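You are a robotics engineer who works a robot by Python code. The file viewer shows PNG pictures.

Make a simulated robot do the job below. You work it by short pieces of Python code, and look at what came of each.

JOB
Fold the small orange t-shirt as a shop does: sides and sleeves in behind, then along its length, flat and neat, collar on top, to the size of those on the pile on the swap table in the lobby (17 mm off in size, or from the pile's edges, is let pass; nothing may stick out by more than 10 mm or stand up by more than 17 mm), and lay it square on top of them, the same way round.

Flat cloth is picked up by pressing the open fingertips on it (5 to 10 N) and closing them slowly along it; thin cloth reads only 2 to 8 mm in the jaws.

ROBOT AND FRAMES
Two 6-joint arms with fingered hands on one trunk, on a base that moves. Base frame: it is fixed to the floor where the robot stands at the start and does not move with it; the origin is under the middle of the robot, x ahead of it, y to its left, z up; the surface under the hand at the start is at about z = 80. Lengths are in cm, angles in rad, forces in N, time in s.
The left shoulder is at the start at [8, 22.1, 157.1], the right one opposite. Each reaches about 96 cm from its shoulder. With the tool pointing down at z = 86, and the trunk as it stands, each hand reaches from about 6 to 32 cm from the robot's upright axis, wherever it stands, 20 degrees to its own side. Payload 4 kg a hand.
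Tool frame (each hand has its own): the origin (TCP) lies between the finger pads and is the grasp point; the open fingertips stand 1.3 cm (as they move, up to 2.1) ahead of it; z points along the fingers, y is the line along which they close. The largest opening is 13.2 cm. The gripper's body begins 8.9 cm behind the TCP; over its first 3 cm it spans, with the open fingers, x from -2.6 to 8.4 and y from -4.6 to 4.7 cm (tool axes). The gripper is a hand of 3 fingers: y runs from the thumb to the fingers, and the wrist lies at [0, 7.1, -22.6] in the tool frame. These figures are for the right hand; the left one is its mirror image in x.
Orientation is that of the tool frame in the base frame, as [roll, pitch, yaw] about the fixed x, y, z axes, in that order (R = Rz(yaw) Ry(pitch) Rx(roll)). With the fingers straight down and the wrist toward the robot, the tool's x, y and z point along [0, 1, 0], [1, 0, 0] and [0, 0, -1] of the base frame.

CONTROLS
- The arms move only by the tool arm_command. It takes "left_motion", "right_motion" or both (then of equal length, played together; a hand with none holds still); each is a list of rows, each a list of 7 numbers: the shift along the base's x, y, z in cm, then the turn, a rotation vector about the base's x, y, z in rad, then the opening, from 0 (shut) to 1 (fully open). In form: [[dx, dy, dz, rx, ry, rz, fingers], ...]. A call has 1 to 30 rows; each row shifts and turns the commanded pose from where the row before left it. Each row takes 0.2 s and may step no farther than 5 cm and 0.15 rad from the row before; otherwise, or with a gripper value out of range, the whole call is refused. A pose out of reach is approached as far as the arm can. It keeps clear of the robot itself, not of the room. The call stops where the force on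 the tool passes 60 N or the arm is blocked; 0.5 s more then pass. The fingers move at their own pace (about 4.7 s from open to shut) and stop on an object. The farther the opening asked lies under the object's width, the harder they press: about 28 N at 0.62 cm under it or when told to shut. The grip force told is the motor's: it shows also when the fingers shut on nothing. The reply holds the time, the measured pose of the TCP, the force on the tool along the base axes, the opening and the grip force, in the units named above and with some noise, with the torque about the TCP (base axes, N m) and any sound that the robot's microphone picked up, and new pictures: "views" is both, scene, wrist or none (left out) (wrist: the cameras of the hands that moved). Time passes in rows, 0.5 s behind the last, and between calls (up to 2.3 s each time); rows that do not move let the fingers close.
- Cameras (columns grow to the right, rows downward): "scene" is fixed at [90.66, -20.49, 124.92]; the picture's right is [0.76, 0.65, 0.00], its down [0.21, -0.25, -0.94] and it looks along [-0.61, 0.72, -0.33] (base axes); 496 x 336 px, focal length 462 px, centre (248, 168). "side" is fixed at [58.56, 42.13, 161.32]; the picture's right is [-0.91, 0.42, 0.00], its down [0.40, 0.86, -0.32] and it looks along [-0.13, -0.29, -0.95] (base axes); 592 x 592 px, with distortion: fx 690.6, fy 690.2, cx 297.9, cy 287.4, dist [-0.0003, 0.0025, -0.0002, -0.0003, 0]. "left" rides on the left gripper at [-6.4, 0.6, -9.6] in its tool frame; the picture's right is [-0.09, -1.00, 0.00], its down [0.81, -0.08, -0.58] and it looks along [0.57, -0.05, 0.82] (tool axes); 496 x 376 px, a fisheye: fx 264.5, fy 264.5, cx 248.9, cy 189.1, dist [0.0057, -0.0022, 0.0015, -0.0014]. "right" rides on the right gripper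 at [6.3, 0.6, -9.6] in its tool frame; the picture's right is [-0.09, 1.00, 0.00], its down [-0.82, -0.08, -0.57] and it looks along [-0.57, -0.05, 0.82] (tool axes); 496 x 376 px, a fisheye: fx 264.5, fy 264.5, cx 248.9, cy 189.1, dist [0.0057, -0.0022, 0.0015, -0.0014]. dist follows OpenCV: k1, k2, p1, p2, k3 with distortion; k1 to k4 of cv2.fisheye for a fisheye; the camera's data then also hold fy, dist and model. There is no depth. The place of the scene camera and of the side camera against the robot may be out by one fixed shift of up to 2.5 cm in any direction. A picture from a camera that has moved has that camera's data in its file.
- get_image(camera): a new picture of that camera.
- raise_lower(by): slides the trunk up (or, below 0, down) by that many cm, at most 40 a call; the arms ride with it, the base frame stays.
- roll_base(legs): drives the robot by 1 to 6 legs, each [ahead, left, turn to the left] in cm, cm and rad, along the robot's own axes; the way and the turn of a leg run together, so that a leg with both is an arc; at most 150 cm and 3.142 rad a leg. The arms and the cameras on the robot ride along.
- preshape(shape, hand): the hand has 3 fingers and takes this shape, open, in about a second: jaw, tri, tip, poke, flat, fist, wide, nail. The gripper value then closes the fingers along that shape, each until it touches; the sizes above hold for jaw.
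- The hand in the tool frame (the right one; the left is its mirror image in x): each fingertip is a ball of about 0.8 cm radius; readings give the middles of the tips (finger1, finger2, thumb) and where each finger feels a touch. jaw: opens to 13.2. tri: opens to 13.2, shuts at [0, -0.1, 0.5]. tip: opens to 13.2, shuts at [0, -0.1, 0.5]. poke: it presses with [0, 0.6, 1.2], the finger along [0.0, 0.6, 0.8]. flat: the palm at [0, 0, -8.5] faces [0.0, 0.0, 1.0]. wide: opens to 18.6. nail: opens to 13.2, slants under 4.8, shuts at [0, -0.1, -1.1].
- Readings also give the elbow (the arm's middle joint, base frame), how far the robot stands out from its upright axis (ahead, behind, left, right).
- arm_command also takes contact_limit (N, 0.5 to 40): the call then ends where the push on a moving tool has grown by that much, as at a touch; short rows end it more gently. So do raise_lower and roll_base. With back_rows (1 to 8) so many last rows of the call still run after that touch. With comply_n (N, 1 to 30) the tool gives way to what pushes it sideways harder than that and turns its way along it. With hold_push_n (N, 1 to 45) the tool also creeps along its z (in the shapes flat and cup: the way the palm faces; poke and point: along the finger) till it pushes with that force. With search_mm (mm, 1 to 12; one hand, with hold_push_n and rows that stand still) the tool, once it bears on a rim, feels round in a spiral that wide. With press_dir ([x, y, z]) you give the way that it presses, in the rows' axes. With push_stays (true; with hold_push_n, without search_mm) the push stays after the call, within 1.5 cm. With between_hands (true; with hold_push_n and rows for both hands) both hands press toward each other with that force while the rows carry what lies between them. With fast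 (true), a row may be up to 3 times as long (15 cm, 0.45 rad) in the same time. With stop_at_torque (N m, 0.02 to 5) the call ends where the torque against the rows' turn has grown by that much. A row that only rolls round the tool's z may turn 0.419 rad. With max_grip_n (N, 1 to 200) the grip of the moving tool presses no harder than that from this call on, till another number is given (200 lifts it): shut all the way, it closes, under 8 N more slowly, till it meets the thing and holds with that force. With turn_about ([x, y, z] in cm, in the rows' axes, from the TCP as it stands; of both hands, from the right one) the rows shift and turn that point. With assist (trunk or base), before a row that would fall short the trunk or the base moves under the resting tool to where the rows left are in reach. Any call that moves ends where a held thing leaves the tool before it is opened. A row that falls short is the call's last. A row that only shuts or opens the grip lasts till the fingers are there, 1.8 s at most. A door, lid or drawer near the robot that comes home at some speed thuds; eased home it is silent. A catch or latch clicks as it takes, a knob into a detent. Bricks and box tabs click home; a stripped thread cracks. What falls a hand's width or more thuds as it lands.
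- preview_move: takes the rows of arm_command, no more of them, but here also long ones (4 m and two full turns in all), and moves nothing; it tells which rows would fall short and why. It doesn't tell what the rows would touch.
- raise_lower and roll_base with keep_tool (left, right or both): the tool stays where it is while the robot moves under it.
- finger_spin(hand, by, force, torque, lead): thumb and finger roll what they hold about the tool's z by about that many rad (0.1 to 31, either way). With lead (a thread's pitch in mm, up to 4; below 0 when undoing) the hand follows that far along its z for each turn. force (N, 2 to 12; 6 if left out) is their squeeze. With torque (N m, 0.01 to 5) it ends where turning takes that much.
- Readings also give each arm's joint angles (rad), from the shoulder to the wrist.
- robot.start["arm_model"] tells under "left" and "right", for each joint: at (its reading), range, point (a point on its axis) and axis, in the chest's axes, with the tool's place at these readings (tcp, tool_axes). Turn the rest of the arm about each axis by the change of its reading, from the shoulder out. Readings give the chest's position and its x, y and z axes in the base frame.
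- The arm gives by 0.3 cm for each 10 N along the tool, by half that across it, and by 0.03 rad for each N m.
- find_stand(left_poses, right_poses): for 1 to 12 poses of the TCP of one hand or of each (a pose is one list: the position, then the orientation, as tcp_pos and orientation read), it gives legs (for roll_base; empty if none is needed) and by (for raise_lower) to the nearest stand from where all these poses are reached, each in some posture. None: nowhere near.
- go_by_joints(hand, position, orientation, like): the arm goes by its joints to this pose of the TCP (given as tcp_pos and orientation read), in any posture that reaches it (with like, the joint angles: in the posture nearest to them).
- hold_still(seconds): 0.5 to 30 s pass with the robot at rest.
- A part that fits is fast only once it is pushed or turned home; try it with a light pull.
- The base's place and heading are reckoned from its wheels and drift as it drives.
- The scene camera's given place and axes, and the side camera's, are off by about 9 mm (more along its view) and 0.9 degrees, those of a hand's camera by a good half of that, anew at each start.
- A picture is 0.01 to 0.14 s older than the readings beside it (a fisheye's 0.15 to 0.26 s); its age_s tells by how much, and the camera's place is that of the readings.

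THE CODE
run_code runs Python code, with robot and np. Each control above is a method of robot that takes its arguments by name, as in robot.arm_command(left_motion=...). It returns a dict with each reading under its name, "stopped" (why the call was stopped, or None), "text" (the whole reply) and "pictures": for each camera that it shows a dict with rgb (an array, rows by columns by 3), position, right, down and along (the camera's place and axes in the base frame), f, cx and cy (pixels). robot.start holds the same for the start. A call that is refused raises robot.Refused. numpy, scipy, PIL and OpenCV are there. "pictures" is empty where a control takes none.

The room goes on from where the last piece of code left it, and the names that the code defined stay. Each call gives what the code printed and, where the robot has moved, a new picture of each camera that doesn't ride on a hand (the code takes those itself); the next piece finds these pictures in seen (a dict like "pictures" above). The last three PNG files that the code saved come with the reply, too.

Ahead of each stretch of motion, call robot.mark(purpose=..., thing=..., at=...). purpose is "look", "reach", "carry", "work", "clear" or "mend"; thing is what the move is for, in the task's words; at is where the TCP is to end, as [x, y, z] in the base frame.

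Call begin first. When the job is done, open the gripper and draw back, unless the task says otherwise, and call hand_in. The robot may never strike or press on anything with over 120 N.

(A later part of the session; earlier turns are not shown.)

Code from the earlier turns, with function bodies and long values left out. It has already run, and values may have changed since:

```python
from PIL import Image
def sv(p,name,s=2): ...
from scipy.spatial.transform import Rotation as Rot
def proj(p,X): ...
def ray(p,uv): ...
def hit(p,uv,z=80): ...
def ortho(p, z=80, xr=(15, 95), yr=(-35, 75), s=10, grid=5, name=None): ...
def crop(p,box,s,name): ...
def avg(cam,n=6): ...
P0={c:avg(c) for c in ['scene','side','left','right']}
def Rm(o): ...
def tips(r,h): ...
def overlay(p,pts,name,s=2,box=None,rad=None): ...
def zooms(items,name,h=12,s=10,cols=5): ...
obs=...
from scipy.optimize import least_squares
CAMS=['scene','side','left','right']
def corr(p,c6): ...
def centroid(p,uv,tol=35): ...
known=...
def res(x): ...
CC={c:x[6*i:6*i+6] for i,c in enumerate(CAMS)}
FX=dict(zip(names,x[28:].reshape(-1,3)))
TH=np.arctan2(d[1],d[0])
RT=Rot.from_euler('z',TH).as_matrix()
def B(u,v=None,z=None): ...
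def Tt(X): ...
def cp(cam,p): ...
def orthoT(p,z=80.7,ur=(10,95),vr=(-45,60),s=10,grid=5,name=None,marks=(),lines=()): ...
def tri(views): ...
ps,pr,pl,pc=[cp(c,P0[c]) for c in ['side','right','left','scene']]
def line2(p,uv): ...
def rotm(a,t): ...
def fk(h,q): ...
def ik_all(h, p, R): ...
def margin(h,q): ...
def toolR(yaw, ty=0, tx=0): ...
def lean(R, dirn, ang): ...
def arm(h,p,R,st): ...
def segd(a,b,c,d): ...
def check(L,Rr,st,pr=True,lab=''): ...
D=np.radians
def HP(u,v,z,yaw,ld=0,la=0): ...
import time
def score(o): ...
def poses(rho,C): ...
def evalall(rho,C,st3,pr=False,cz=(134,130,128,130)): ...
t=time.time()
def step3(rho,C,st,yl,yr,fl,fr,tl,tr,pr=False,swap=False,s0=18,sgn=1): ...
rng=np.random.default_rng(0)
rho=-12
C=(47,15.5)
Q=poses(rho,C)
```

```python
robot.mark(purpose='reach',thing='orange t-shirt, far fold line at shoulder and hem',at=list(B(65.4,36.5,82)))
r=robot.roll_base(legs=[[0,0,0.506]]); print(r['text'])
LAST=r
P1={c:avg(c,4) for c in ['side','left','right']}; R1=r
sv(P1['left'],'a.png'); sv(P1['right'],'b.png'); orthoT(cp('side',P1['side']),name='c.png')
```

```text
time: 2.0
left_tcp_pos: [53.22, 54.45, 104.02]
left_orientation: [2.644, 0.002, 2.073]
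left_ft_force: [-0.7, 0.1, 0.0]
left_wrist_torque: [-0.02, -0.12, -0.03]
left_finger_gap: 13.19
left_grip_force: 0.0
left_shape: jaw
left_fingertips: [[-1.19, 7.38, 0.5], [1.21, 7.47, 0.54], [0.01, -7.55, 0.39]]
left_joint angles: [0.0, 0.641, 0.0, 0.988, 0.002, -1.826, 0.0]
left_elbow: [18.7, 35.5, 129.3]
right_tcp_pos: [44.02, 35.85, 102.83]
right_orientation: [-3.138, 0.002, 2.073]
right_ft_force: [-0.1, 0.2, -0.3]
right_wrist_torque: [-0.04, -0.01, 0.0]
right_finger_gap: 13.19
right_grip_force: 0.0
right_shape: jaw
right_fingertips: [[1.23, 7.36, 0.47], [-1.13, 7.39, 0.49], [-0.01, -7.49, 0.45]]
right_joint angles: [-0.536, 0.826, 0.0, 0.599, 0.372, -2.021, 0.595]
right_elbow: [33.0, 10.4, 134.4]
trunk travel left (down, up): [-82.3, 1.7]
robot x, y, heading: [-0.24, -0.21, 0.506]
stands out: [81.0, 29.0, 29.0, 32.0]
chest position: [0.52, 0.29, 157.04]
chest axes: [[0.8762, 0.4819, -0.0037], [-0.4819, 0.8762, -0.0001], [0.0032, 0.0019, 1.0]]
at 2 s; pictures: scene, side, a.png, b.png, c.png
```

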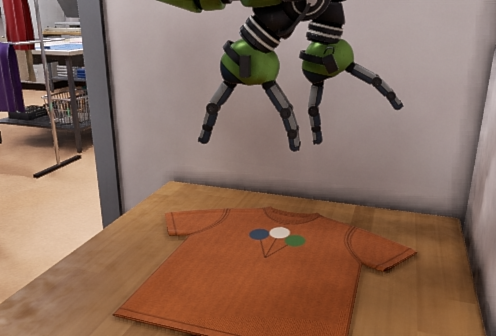

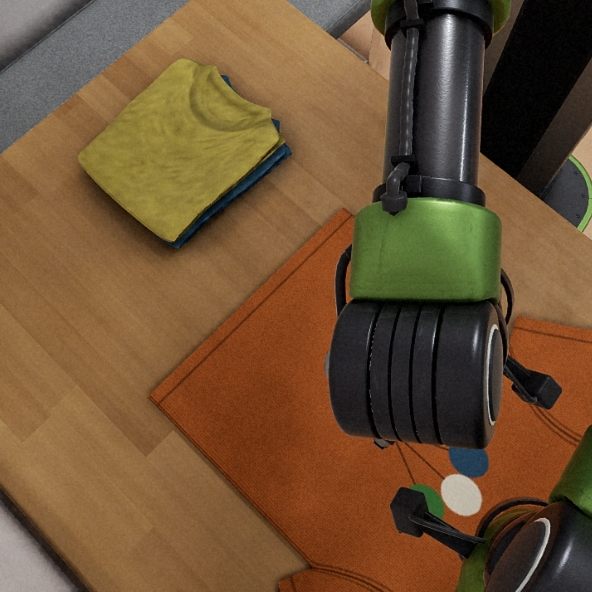

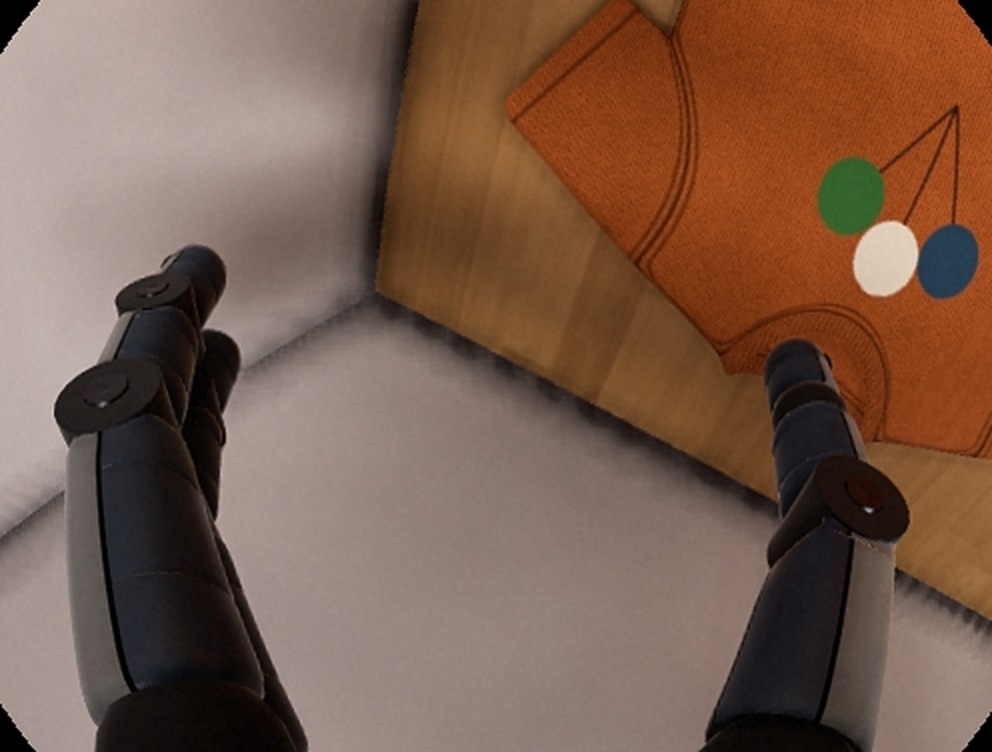

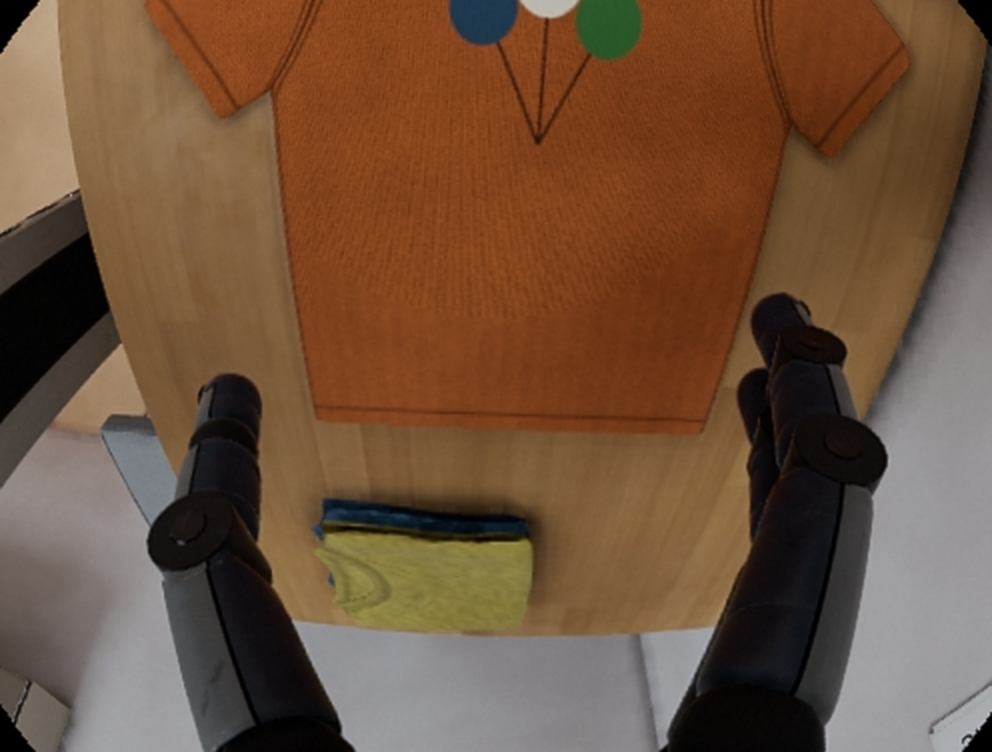

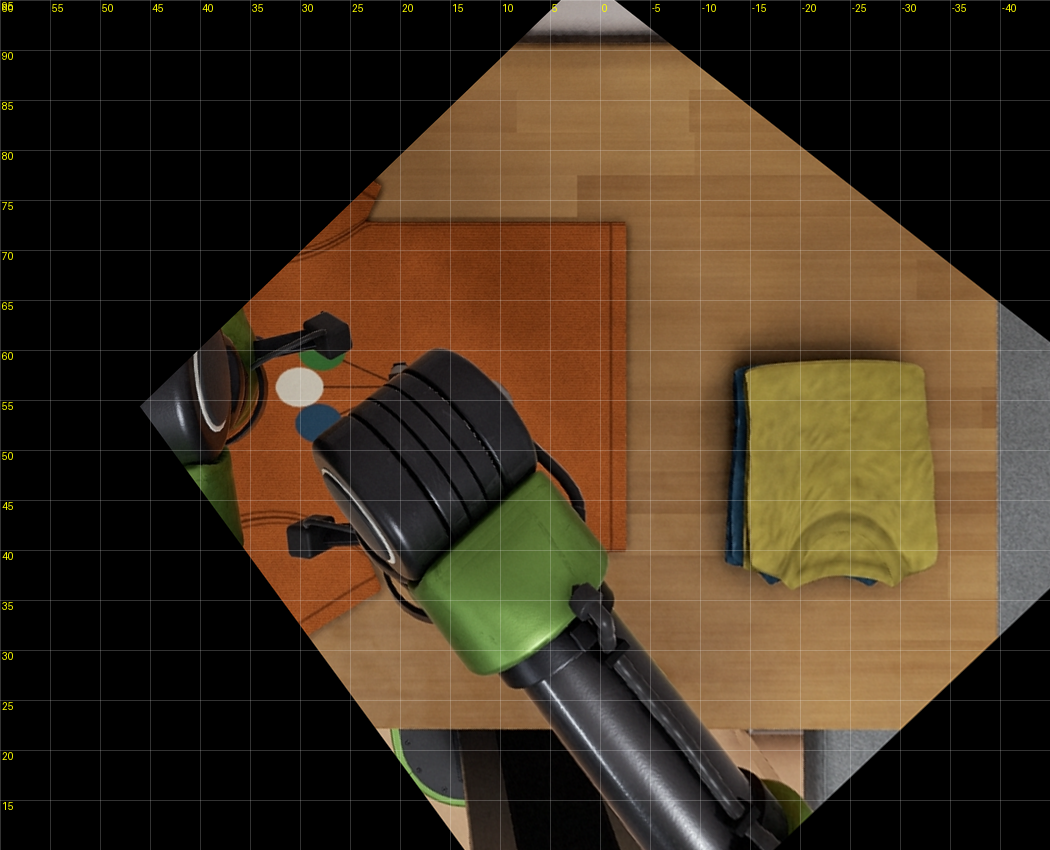

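```python
P1['scene']=avg('scene',4)
obs1={
 'hemN':{'right':(157.5,209.7)},
 'hemF':{'right':(350.7,216.5)},
 'knot':{'right':(268.5,70.5),'left':(478.3,53)},
 'white':{'left':centroid(P1['left'],(442,129),70)},
 'blue':{'left':centroid(P1['left'],(474,130),60),'scene':centroid(P1['scene'],(259,234),50)},
 'green':{'left':centroid(P1['left'],(425,97),60)},
 'slvF_lo':{'right':(414,78.3)},
 'slvF_hi':{'right':(454.5,29.5),'left':(252,51)},
 'slvN_lo':{'right':(110.5,59.5)},
 'pitF':{'right':(394.5,62),'left':(335,19)},
 'pitN':{'right':(136,45)},
 'tabFL':{'left':(187.7,145)},
}
T1=np.vstack([tips(R1,'left'),tips(R1,'right')])
zooms([(P1[c],uv,k+' '+c) for k,d in obs1.items() for c,uv in d.items() if k not in('white','blue','green')],'a.png',h=10,s=9,cols=6)
overlay(cp('scene',P1['scene']),T1,'b.png',5,(190,85,420,165),0.8)
crop(P1['side'],(70,45,305,260),4,'c.png')
```

```text
at 2 s; pictures: a.png, b.png, c.png
```

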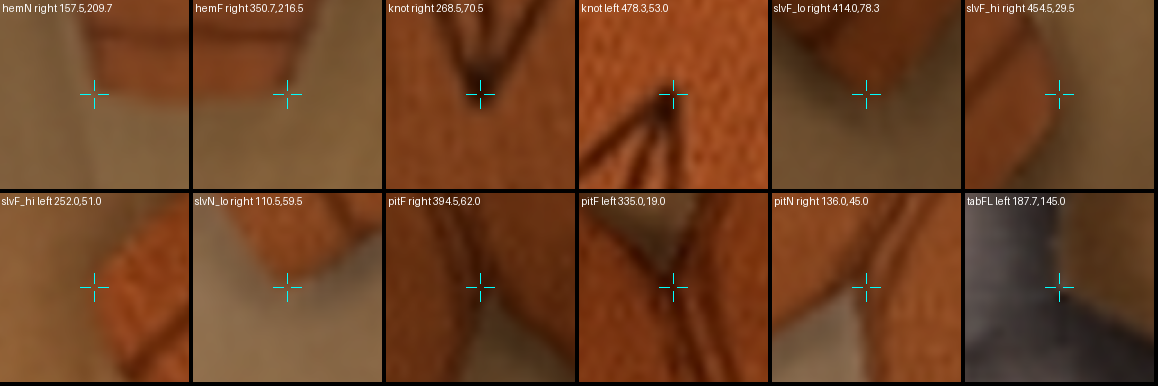

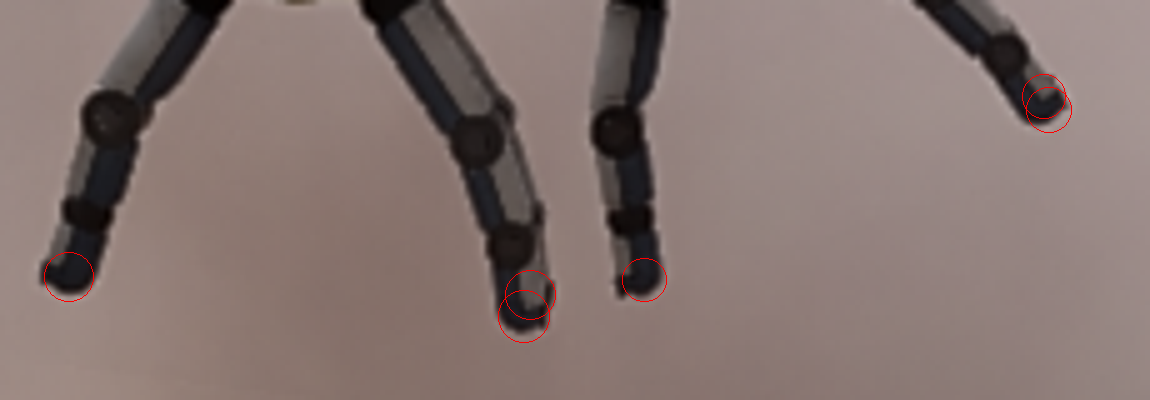

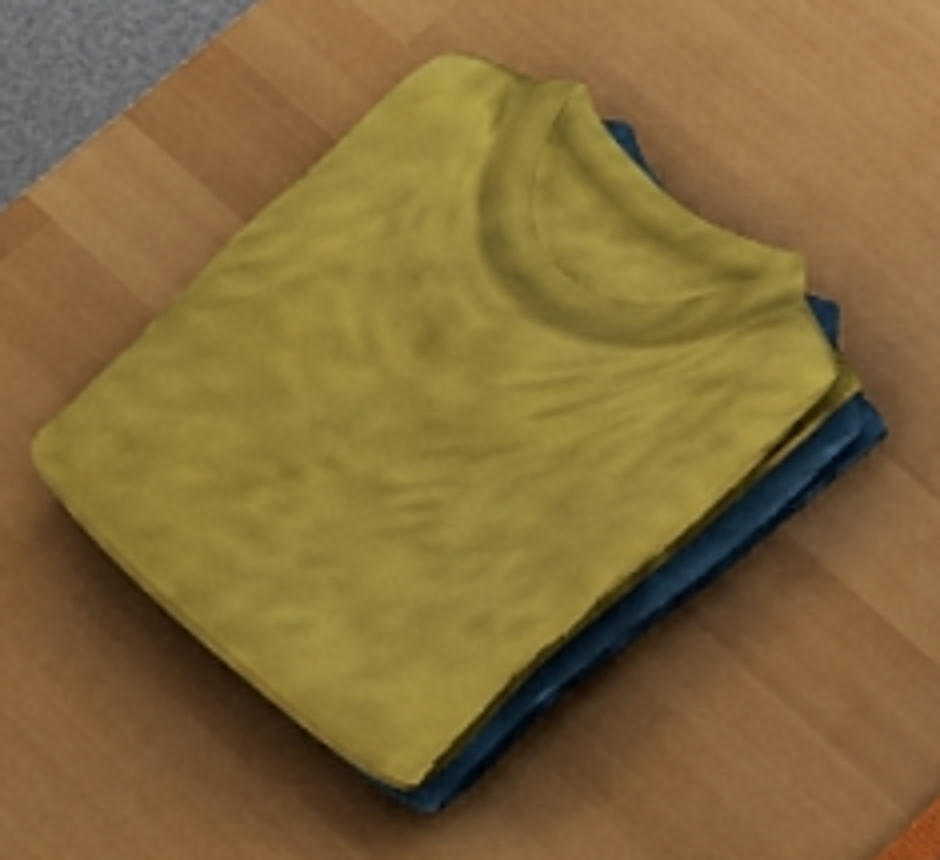

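```python
obs1['knot']['left']=(477.6,53.8); obs1['slvF_hi']={'right':(454.7,30.3),'left':(252,51)}; obs1['hemF']['right']=(350.2,216.8)
OB=[]  # (feature, cam, picture, uv, epoch)
for k,d in obs.items():
    for c,uv in d.items(): OB.append((k,c,P0[c],uv,0))
for k,d in obs1.items():
    for c,uv in d.items(): OB.append((k,c,P1[c],uv,1))
OB+=[('p_colL','side',P1['side'],(270.25,108.75),1),('p_colR','side',P1['side'],(215.25,65.25),1),('p_blue','side',P1['side'],(291.5,152.5),1),
('p_colL','right',P0['right'],(156.1,195.5),0),('p_colR','right',P0['right'],(194.5,238.5),0),('p_blue','right',P0['right'],(148.7,155.5),0),
('p_colL','right',P1['right'],(156.5,275.5),1),('p_blue','right',P1['right'],(161,249),1)]
KN=[k+(0,) for k in known]
f5=lambda a,b:(190+a/5-.5,85+b/5-.5)
KN+=[('scene',P1['scene'],T1[5],f5(68,271),1),('scene',P1['scene'],T1[4],f5(521,308),1),('scene',P1['scene'],T1[2],f5(639,273),1),('scene',P1['scene'],T1[0],f5(1043,102),1)]
def drift(X,d):
    return rotm([0,0,1],d[2])@X+np.array([d[0],d[1],0])
def BA():
    global CC,FX,ZT
    names=sorted({o[0] for o in OB})
    def res(x):
        C={c:x[6*i:6*i+6] for i,c in enumerate(CAMS)}; zt=x[24]; sh=x[25:28]; dr=x[28:31]; X=dict(zip(names,x[31:].reshape(-1,3))); r=[]
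        for c in CAMS:
            p=P0[c]; A=np.stack([p['right'],p['down'],p['along']],1)
            if c in('scene','side'): r+=list((A@C[c][:3]-sh)/0.6)+list(C[c][3:]/0.01)
            else: r+=list(C[c][:3]/0.5)+list(C[c][3:]/0.007)
        r+=list(sh/1.4)+[(zt-ZP[0])/ZP[1]]+list(dr/[0.4,0.4,0.01])
        for c,p,Xk,uv,e in KN:
            if e==0 and c in('scene','side'): Xk=drift(Xk,dr)
            r+=list((proj(corr(p,C[c]),Xk)-uv)/1.5)
        for k,c,p,uv,e in OB:
            Xk=X[k]
            if e==0 and c in('left','right'): Xk=rotm([0,0,1],-dr[2])@(Xk-np.array([dr[0],dr[1],0]))
            r+=list((proj(corr(p,C[c]),Xk)-uv)/(1.0 if k.startswith('p_') else 0.6))
        for k in names:
            if not k.startswith('p_'): r.append((X[k][2]-zt-(0 if k.startswith('tab') else 0.4))/0.15)
        return np.array(r)
    X0=[]
    for k in names:
        o=[o for o in OB if o[0]==k][0]; X0.append(hit(cp(o[1],o[2]),o[3],81))
    sol=least_squares(res,np.concatenate([CC[c] for c in CAMS]+[[80],np.zeros(6)]+X0),loss='soft_l1'); x=sol.x
    CC={c:x[6*i:6*i+6] for i,c in enumerate(CAMS)}; FX=dict(zip(names,x[31:].reshape(-1,3))); ZT=x[24]
    print('cost',sol.cost,len(sol.fun),'zt',ZT,'drift',x[28:31].round(3))
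    for k in names: print(k,Tt(FX[k]).round(2))
ZP=(80,1.0); BA()
orthoT(cp('side',P1['side']),z=83.8,ur=(32,64),vr=(-38,-6),s=28,grid=1,name='a.png')
orthoT(cp('left',P1['left']),z=ZT+.4,ur=(45,85),vr=(15,52),s=22,grid=1,name='b.png')
```

```text
cost 24.915051423383403 186 zt 80.07365894117812 drift [ 0.002 -0.069 -0.004]
blue [52.84 28.   80.5 ]
colN [51.23 41.98 80.4 ]
green [60.09 27.64 80.49]
hemF [72.8  -2.84 80.47]
hemN [39.83 -2.66 80.39]
knot [56.43 19.82 80.56]
p_blue [ 38.54 -12.89  80.13]
p_colL [ 37.02 -18.06  82.91]
p_colR [ 36.99 -28.3   82.46]
pitF [73.05 23.2  80.35]
pitN [39.93 23.32 80.56]
slvF_hi [82.27 30.4  80.52]
slvF_lo [76.64 21.73 80.55]
slvN_lo [36.18 21.74 80.45]
tabFL [91.35 49.43 80.01]
white [56.49 29.9  80.5 ]
at 2 s; pictures: a.png, b.png
```

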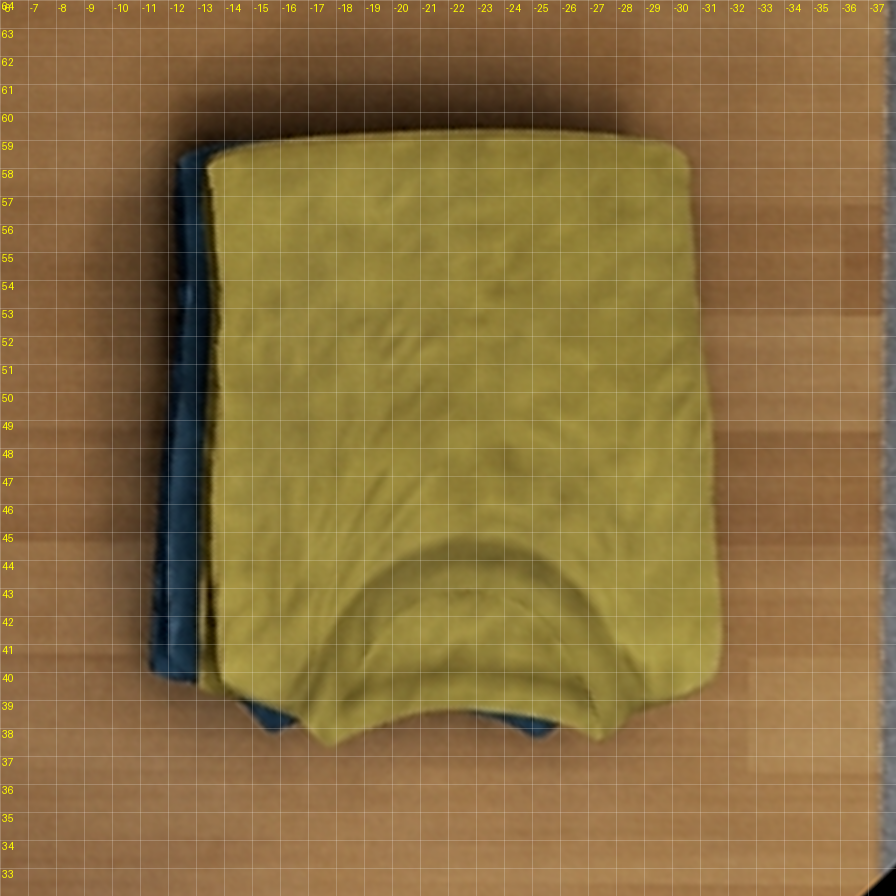

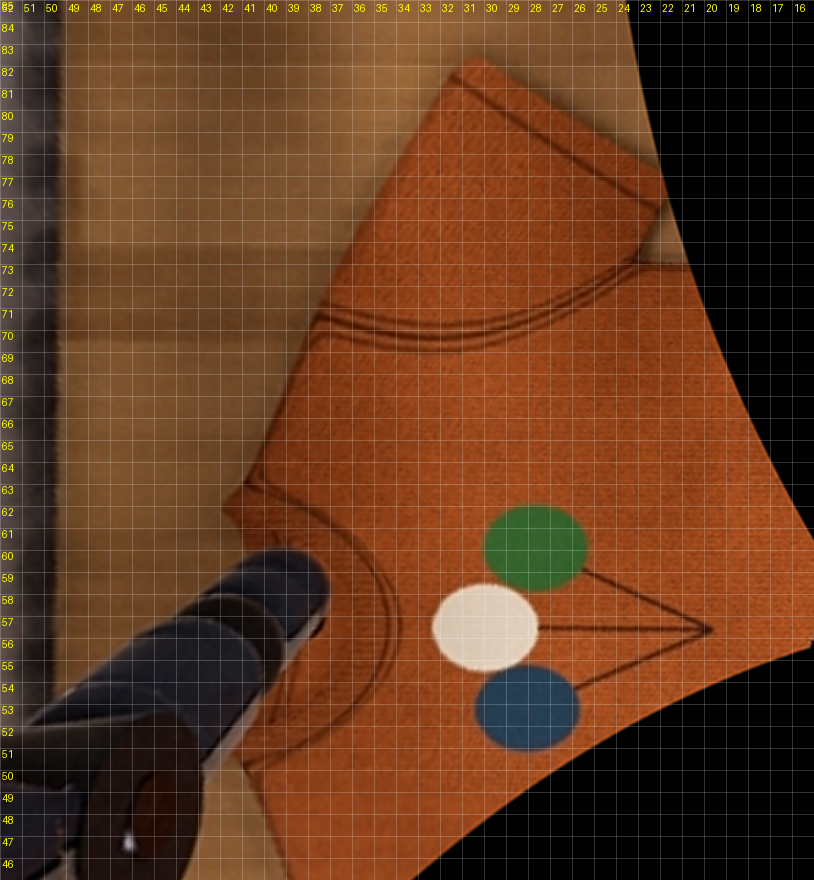

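```python
from scipy.spatial.transform import Slerp
def cur(h,r=None):
    r=r or LAST; return Tt(r[h+'_tcp_pos']),RT.T@Rm(r[h+'_orientation'])
def stand(r=None):
    r=r or LAST; c=Tt(r['chest position']); hd=np.arctan2(r['chest axes'][0][1],r['chest axes'][0][0])-TH
    return (c[0]-0.34*np.cos(hd),c[1]-0.34*np.sin(hd),hd,c[2])
def rows_from(start,seq):
    p,R=start; out=[]
    for q,Q_,g in seq:
        out.append(list(RT@(np.array(q)-p))+list(RT@Rot.from_matrix(Q_@R.T).as_rotvec())+[float(g)]); p,R=np.array(q),Q_
    return [[float(x) for x in r] for r in out]
def mx(rows):
    a=np.array(rows); return np.linalg.norm(a[:,:3],axis=1).max().round(2),np.linalg.norm(a[:,3:6],axis=1).max().round(3)
def ease(N,k=0.5):
    t=np.arange(1,N+1)/N; return (1-k)*t+k*(1-np.cos(np.pi*t))/2
def line(a,b,N,g,k=0.5):
    sl=Slerp([0,1],Rot.from_matrix([a[1],b[1]])); return [(a[0]+(np.array(b[0])-a[0])*t,sl(min(t,1)).as_matrix(),g) for t in ease(N,k)]
def brief(r):
    s=f"t={r['time']} stopped={r['stopped']}"
    for h in ['left','right']:
        p,R=cur(h,r); s+=f"\n {h}: {p.round(2)} yaw {np.degrees(np.arctan2(R[1,1],R[0,1])):.0f} z {R[:,2].round(2)} F {Tt(r[h+'_ft_force']).round(1)} gap {r[h+'_finger_gap']} grip {r[h+'_grip_force']} tips {r[h+'_fingertips']}"
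    extra=[l for l in r['text'].split('\n') if not any(l.startswith(k) for k in ['time','left_tcp','right_tcp','left_orient','right_orient','left_ft','right_ft','left_wrist','right_wrist','left_finger_gap','right_finger_gap','left_grip_f','right_grip_f','left_shape','right_shape','left_fingertips','right_fingertips','left_joint','right_joint','left_elbow','right_elbow','trunk travel','robot x','stands out','chest'])]
    print(s+f"\n chest z {r['chest position'][2]}",*extra,sep='\n ')
def go(L=None,R_=None,preview=False,quiet=False,**kw):
    global LAST
    a={}
    if L is not None: a['left_motion']=rows_from(cur('left'),L)
    if R_ is not None: a['right_motion']=rows_from(cur('right'),R_)
    if preview:
        print({k:mx(v) for k,v in a.items()}); r=robot.preview_move(**a); print(r['text']); return r
    r=robot.arm_command(**a,**kw); LAST=r
    if not quiet: brief(r)
    return r
def chk(L,R_,st=None,step=1):
    st=st or stand(); o=[check(l[:2],r[:2],st,False) for l,r in list(zip(L,R_))[::step]]
    if any(x is None for x in o): print('OUT at',[i for i,x in enumerate(o) if x is None])
    a=np.array([x for x in o if x is not None]); print('marg',a[:,:2].min(0).round(2),'ext',a[:,2:4].max(0).round(1),'arms/wall/tab',a[:,4:].min(0).round(1))
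print(stand()); print(cur('left'),cur('right'))
N=24; L=[];Rr=[]
l0,r0=cur('left'),cur('right')
for t in ease(N,0.25):
    p=l0[0]+(np.array([65.6,37.3,108])-l0[0])*np.array([min(1,1.5*t),t**2,t])
    L.append((p,lean(toolR(D(7.6+(178-7.6)*t)),D(7.6),D(28.5*(1-t))),0.3))
    p=r0[0]+(np.array([65.4,-0.7,108])-r0[0])*np.array([t**2,1-(1-t)**2,t])
    Rr.append((p,toolR(D(7.6+(180-7.6)*t)),0.3))
chk(L,Rr); go(L,Rr,preview=True)
```

```text
(np.float64(0.25272160971838725), np.float64(0.03697953646485319), np.float64(0.13155086648568892), np.float64(157.03999999999996))
(array([ 69.34882307,  31.43106169, 104.02      ]), array([[-0.13054615,  0.87108951,  0.4734562 ],
       [ 0.99144022,  0.11566205,  0.06056888],
       [-0.002     ,  0.47731055, -0.8787324 ]])) (array([ 54.0273884 ,  17.43628982, 102.83      ]), array([[-0.13054615,  0.99143674, -0.00330081],
       [ 0.99144022,  0.13053845, -0.00245188],
       [-0.002     , -0.00359264, -0.99999155]]))
marg [ 0.16 -0.26] ext [-4.7 -1.3] arms/wall/tab [ 2.7  5.3 30.5]
{'left_motion': (np.float64(0.47), np.float64(0.143)), 'right_motion': (np.float64(1.25), np.float64(0.143))}
right hand would fall short: row 1, 2, 3, 4, 5, 6, 7, 8, 9, 10, 12, 14 (row 1: joint 5 at its end (1 is at the shoulder); short by 1.0 cm and 0.087 rad; another posture of the arm reaches the last pose; with assist the robot looks for a place from which the rows are in reach)
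left fingertips at the last pose, as now bent (base frame): [[40.1, 57.2, 107.7], [40.9, 54.9, 107.7], [54.5, 61.0, 107.7]]
right fingertips at the last pose, as now bent (base frame): [[54.6, 19.1, 107.7], [53.7, 21.3, 107.7], [68.0, 25.6, 107.8]]
at 2 s; pictures: scene, side
```

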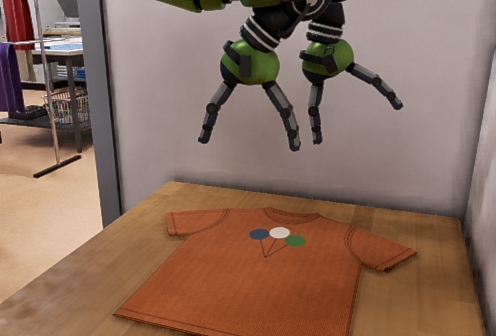

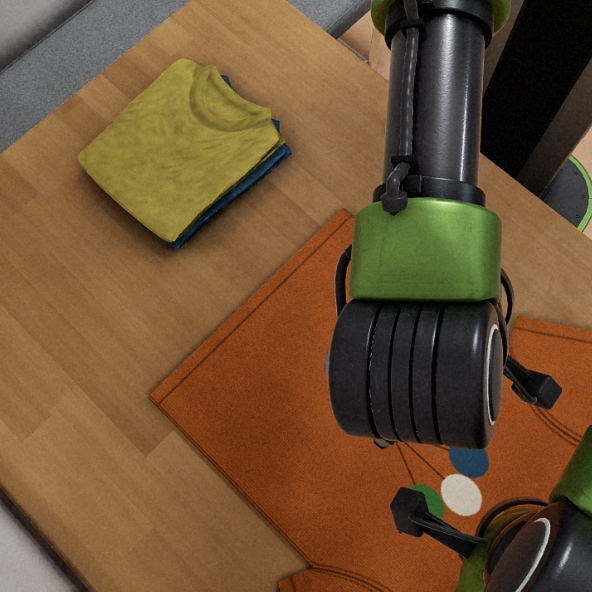

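```python
N=26; L=[];Rr=[]
for t in ease(N,0.25):
    p=l0[0]+(np.array([65.6,37.3,108])-l0[0])*np.array([min(1,1.5*t),t**2,t])
    L.append((p,lean(toolR(D(7.6+(178-7.6)*t)),D(7.6),D(28.5*(1-t))),0.3))
    p=r0[0]+(np.array([65.4,-0.7,108])-r0[0])*np.array([1-(1-t)**2,1-(1-t)**2,t*t])
    Rr.append((p,lean(toolR(D(7.6+(180-7.6)*t)),D(25),D(14*np.sin(np.pi*t**0.7))),0.3))
chk(L,Rr); go(L,Rr,preview=True)
```

```text
marg [ 0.16 -0.1 ] ext [-4.7 -2.2] arms/wall/tab [ 3.1  5.3 30.5]
{'left_motion': (np.float64(0.43), np.float64(0.132)), 'right_motion': (np.float64(1.34), np.float64(0.133))}
right hand would fall short: row 1, 2, 3, 4, 5, 6, 7, 8, 10, 12 (row 1: joint 5 at its end (1 is at the shoulder); short by 1.1 cm and 0.105 rad; another posture of the arm reaches the last pose; with assist the robot looks for a place from which the rows are in reach)
left fingertips at the last pose, as now bent (base frame): [[40.1, 57.2, 107.6], [40.9, 54.9, 107.6], [54.5, 60.9, 107.7]]
right fingertips at the last pose, as now bent (base frame): [[54.6, 19.1, 107.6], [53.7, 21.3, 107.6], [68.0, 25.6, 107.7]]
at 2 s; pictures: scene, side
```

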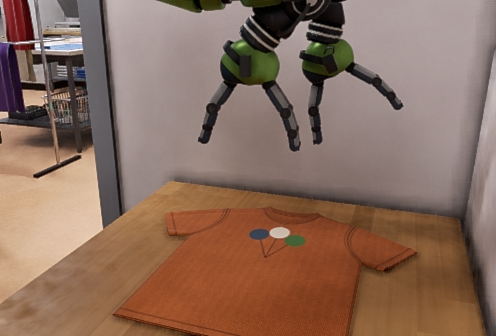

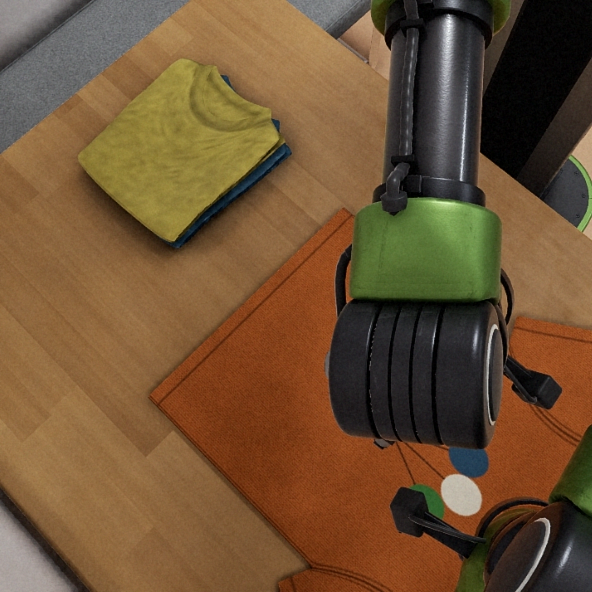

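```python
N=27; L=[];Rr=[]
for t in ease(N,0.1):
    p=l0[0]+(np.array([65.6,37.3,108])-l0[0])*np.array([min(1,1.5*t),t**2,t])
    L.append((p,lean(toolR(D(7.6+(178-7.6)*t)),D(7.6),D(28.5*(1-t))),0.3))
    p=r0[0]+(np.array([65.4,-0.7,108])-r0[0])*np.array([1-(1-t)**3,1-(1-t)**1.5,t*t])
    ty=max(0,(t-0.06)/0.94); la=np.interp(t,[0,0.04,0.1,0.3,0.5,1],[0,8,18,24,20,0])
    Rr.append((p,lean(toolR(D(7.6+(180-7.6)*ty)),D(25),D(la)),0.3))
chk(L,Rr); print([round(check(l[:2],r[:2],stand(),False)[1],2) for l,r in zip(L,Rr)]); _=go(L,Rr,preview=True)
```

```text
marg [ 0.16 -0.01] ext [-4.7 -3.3] arms/wall/tab [ 4.   5.3 30. ]
[np.float64(-0.01), np.float64(0.0), np.float64(0.02), np.float64(0.01), np.float64(0.01), np.float64(0.01), np.float64(0.03), np.float64(0.05), np.float64(0.08), np.float64(0.1), np.float64(0.13), np.float64(0.17), np.float64(0.21), np.float64(0.26), np.float64(0.3), np.float64(0.36), np.float64(0.41), np.float64(0.47), np.float64(0.52), np.float64(0.58), np.float64(0.63), np.float64(0.67), np.float64(0.71), np.float64(0.67), np.float64(0.53), np.float64(0.4), np.float64(0.27)]
{'left_motion': (np.float64(0.41), np.float64(0.118)), 'right_motion': (np.float64(1.43), np.float64(0.147))}
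right hand would fall short: row 1, 2, 3, 5, 7, 8, 12 (row 1: joint 5 at its end (1 is at the shoulder); short by 1.2 cm and 0.105 rad; another posture of the arm reaches the last pose; with assist the robot looks for a place from which the rows are in reach)
left fingertips at the last pose, as now bent (base frame): [[40.1, 57.1, 107.6], [40.9, 54.9, 107.6], [54.5, 60.9, 107.7]]
right fingertips at the last pose, as now bent (base frame): [[54.6, 19.1, 107.6], [53.7, 21.3, 107.6], [68.0, 25.6, 107.7]]
at 2 s; pictures: scene, side
```

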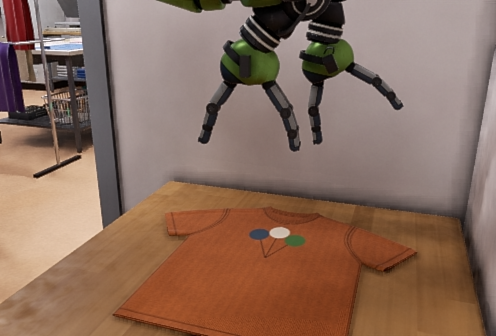

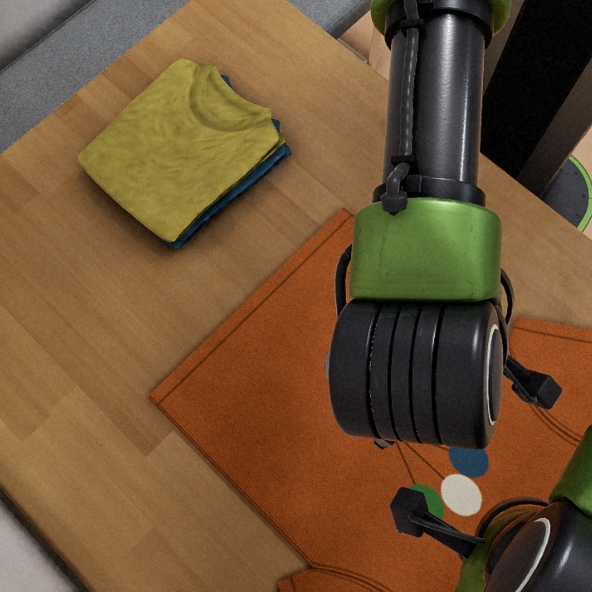

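```python
def fkT(h,q,st):
    ur,vr,hd,cz=st; Rc=rotm([0,0,1],hd); o=np.array([ur,vr,cz])+Rc@[0.34,0,0]
    p,R,_,_=fk(h,q); return Rc@p+o,Rc@R
def jpath(h,target,N,g,k=0.3,pw=None,st=None):
    st=st or stand(); c=cur(h); q0=arm(h,*c,st)[0]; q1=arm(h,*target,st)[0]; out=[]
    for t in ease(N,k):
        tt=np.full(7,t) if pw is None else np.array([t**p if p>0 else 1-(1-t)**(-p) for p in pw])
        p,R=fkT(h,q0+(q1-q0)*tt,st); out.append((p,R,g))
    out[-1]=(np.array(target[0]),target[1],g); return out
N=26
L=jpath('left',HP(65.6,37.3,108,178),N,0.3,k=0.15); Rr=jpath('right',HP(65.4,-0.7,108,180),N,0.3,k=0.15,pw=[1,1,1,1,1,-2,1])
print(np.array([l[0] for l in L])[::3].round(1)); print(np.array([l[0] for l in Rr])[::3].round(1))
chk(L,Rr); _=go(L,Rr,preview=True)
```

```text
[[ 69.7  32.5 104.3]
 [ 70.3  35.6 105.1]
 [ 69.9  38.6 106. ]
 [ 68.8  40.9 106.7]
 [ 67.2  42.2 107.1]
 [ 65.7  42.3 107.1]
 [ 64.7  41.4 107. ]
 [ 64.6  39.8 107.2]
 [ 65.3  37.9 107.7]]
[[ 55.5  18.5 102.5]
 [ 59.7  21.2 102.7]
 [ 62.9  22.8 104.1]
 [ 64.6  23.  105.9]
 [ 65.   21.5 107.1]
 [ 64.8  18.2 107.3]
 [ 64.7  13.3 107.1]
 [ 64.9   7.5 107. ]
 [ 65.3   1.3 107.6]]
marg [0.18 0.07] ext [-5. -1.] arms/wall/tab [ 2.4  5.2 29.3]
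{'left_motion': (np.float64(1.12), np.float64(0.129)), 'right_motion': (np.float64(2.09), np.float64(0.146))}
every row is in reach
left fingertips at the last pose, as now bent (base frame): [[40.0, 57.2, 107.6], [40.8, 54.9, 107.6], [54.5, 61.0, 107.7]]
right fingertips at the last pose, as now bent (base frame): [[54.6, 19.1, 107.6], [53.7, 21.3, 107.6], [68.0, 25.6, 107.7]]
at 2 s; pictures: scene, side
```

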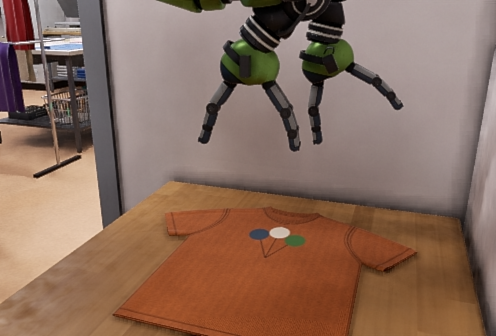

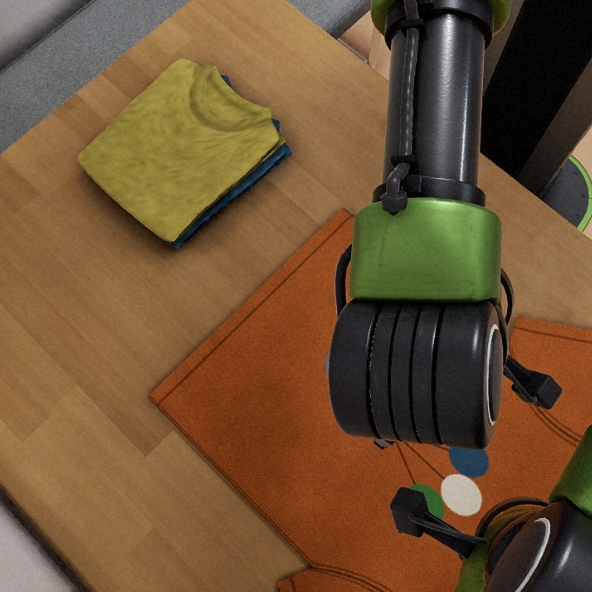

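```python
L=[]
for t in ease(N,0.15):
    p=l0[0]+(np.array([65.6,37.3,108])-l0[0])*np.array([t,t**1.5,t])
    L.append((p,lean(toolR(D(7.6+(178-7.6)*t)),D(7.6),D(28.5*(1-t))),0.3))
Rr=jpath('right',HP(65.4,-0.7,108,180),N,0.3,k=0.15,pw=[-1.7,1,1,1,1,-2,1])
print(np.array([l[0] for l in Rr])[::3].round(1))
chk(L,Rr); pv=go(L,Rr,preview=True)
if 'every row is in reach' in pv['text'] and mx(rows_from(cur('right'),Rr))[1]<0.15:
    go(L,Rr)
    r=robot.raise_lower(by=-21); LAST=r; brief(r)
    P2={c:avg(c,3) for c in ['left','right']}; R2=r
    sv(P2['left'],'a.png'); sv(P2['right'],'b.png')
```

```text
[[ 55.7  18.2 102.5]
 [ 60.7  20.1 102.7]
 [ 64.5  20.9 104.1]
 [ 66.5  20.5 105.9]
 [ 67.   18.7 107.1]
 [ 66.6  15.5 107.3]
 [ 66.   11.1 107.1]
 [ 65.6   6.  107. ]
 [ 65.4   0.9 107.6]]
marg [0.17 0.07] ext [-4.4 -1. ] arms/wall/tab [ 3.1  5.3 29.3]
{'left_motion': (np.float64(0.37), np.float64(0.126)), 'right_motion': (np.float64(1.91), np.float64(0.145))}
every row is in reach
left fingertips at the last pose, as now bent (base frame): [[40.1, 57.2, 107.6], [40.8, 54.9, 107.6], [54.5, 61.0, 107.7]]
right fingertips at the last pose, as now bent (base frame): [[54.6, 19.1, 107.6], [53.7, 21.3, 107.6], [68.0, 25.6, 107.7]]
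t=8.7 stopped=None
 left: [ 65.41  37.32 108.16] yaw 178 z [-0.01  0.   -1.  ] F [-0.9 -0.8 -0.7] gap 3.99 grip 0.1 tips [[-1.2, 2.85, 0.46], [1.17, 2.81, 0.54], [-0.02, -2.95, 0.41]]
 right: [ 65.21  -0.78 108.11] yaw 180 z [ 0. -0. -1.] F [ 0.3  0.5 -0.3] gap 3.93 grip 0.2 tips [[1.19, 2.8, 0.43], [-1.25, 2.76, 0.55], [-0.02, -2.9, 0.38]]
 chest z 157.04
 left joints allow a turn about the tool's z of: [2.094, 0.0]
 right joints allow a turn about the tool's z of: [1.571, -0.175]
t=11.8 stopped=None
 left: [65.39 37.28 87.2 ] yaw 178 z [-0.01  0.   -1.  ] F [-0.5 -0.7 -0.3] gap 3.99 grip 0.0 tips [[-1.2, 2.85, 0.46], [1.17, 2.81, 0.54], [-0.02, -2.95, 0.41]]
 right: [65.16 -0.75 87.26] yaw 180 z [ 0. -0. -1.] F [ 0.2  0.2 -0.1] gap 3.93 grip 0.1 tips [[1.19, 2.8, 0.43], [-1.25, 2.76, 0.55], [-0.02, -2.9, 0.38]]
 chest z 136.07
at 12 s; pictures: scene, side, a.png, b.png
```

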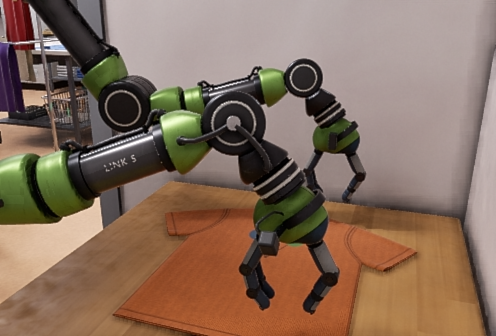

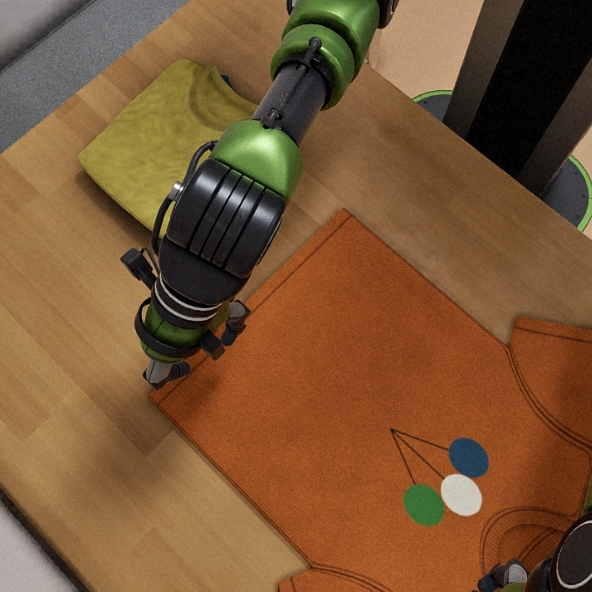

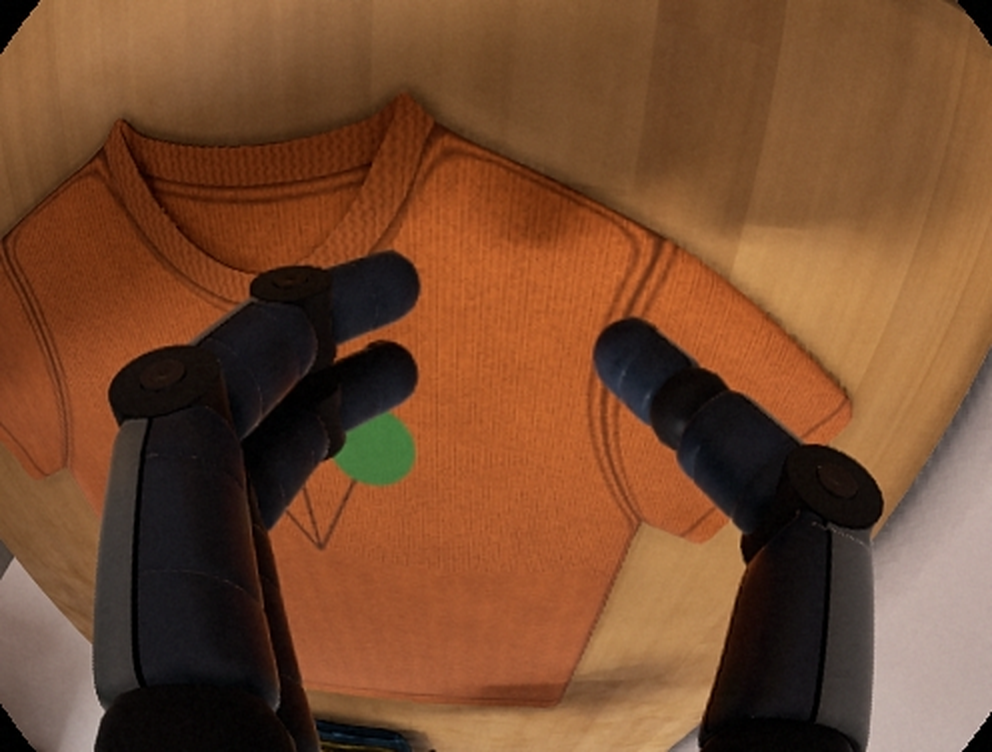

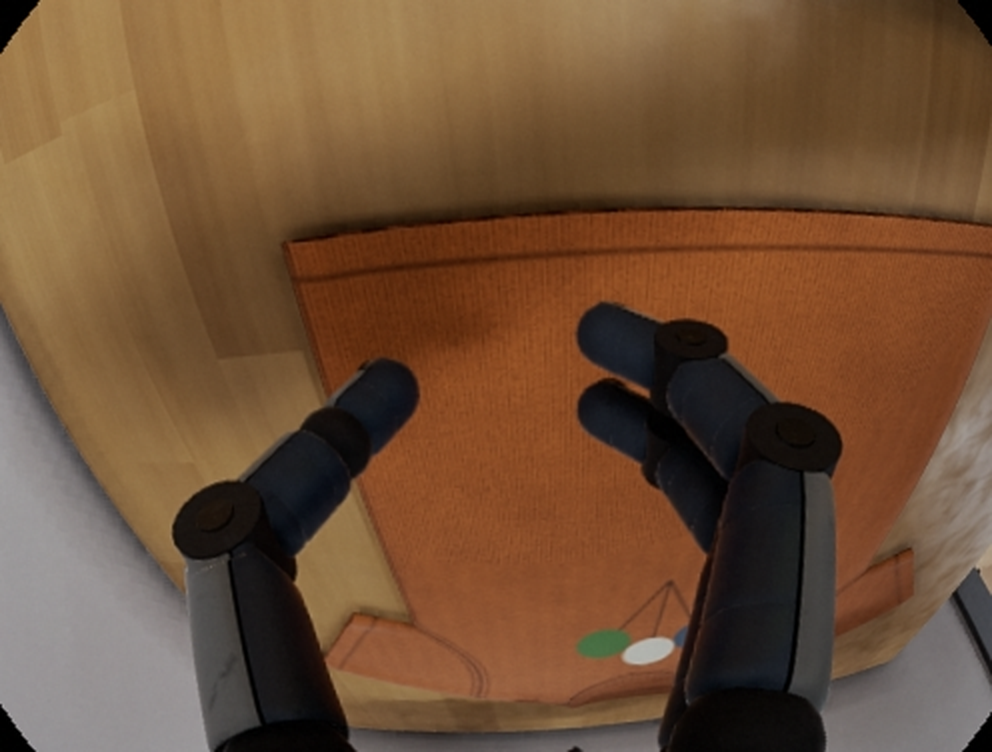

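```python
a=orthoT(cp('left',P2['left']),z=80.4,ur=(48,78),vr=(26,46),s=25,grid=1,marks=[(65.6,37.3),(62.8,38.5),(62.8,36.1),(68.5,37.3)])
b=orthoT(cp('right',P2['right']),z=80.4,ur=(48,78),vr=(-10,10),s=25,grid=1,marks=[(65.4,-0.7),(62.6,-1.9),(62.6,0.5),(68.3,-0.7)])
def side_by(ims,name):
    W=Image.new('RGB',(sum(i.width for i in ims),max(i.height for i in ims))); x=0
    for i in ims: W.paste(i,(x,0)); x+=i.width
    W.save(name)
side_by([a,b],'a.png')
crop(P2['right'],(130,90,330,150),6,'b.png'); crop(P2['left'],(40,35,240,160),6,'c.png')
```

```text
at 12 s; pictures: a.png, b.png, c.png
```

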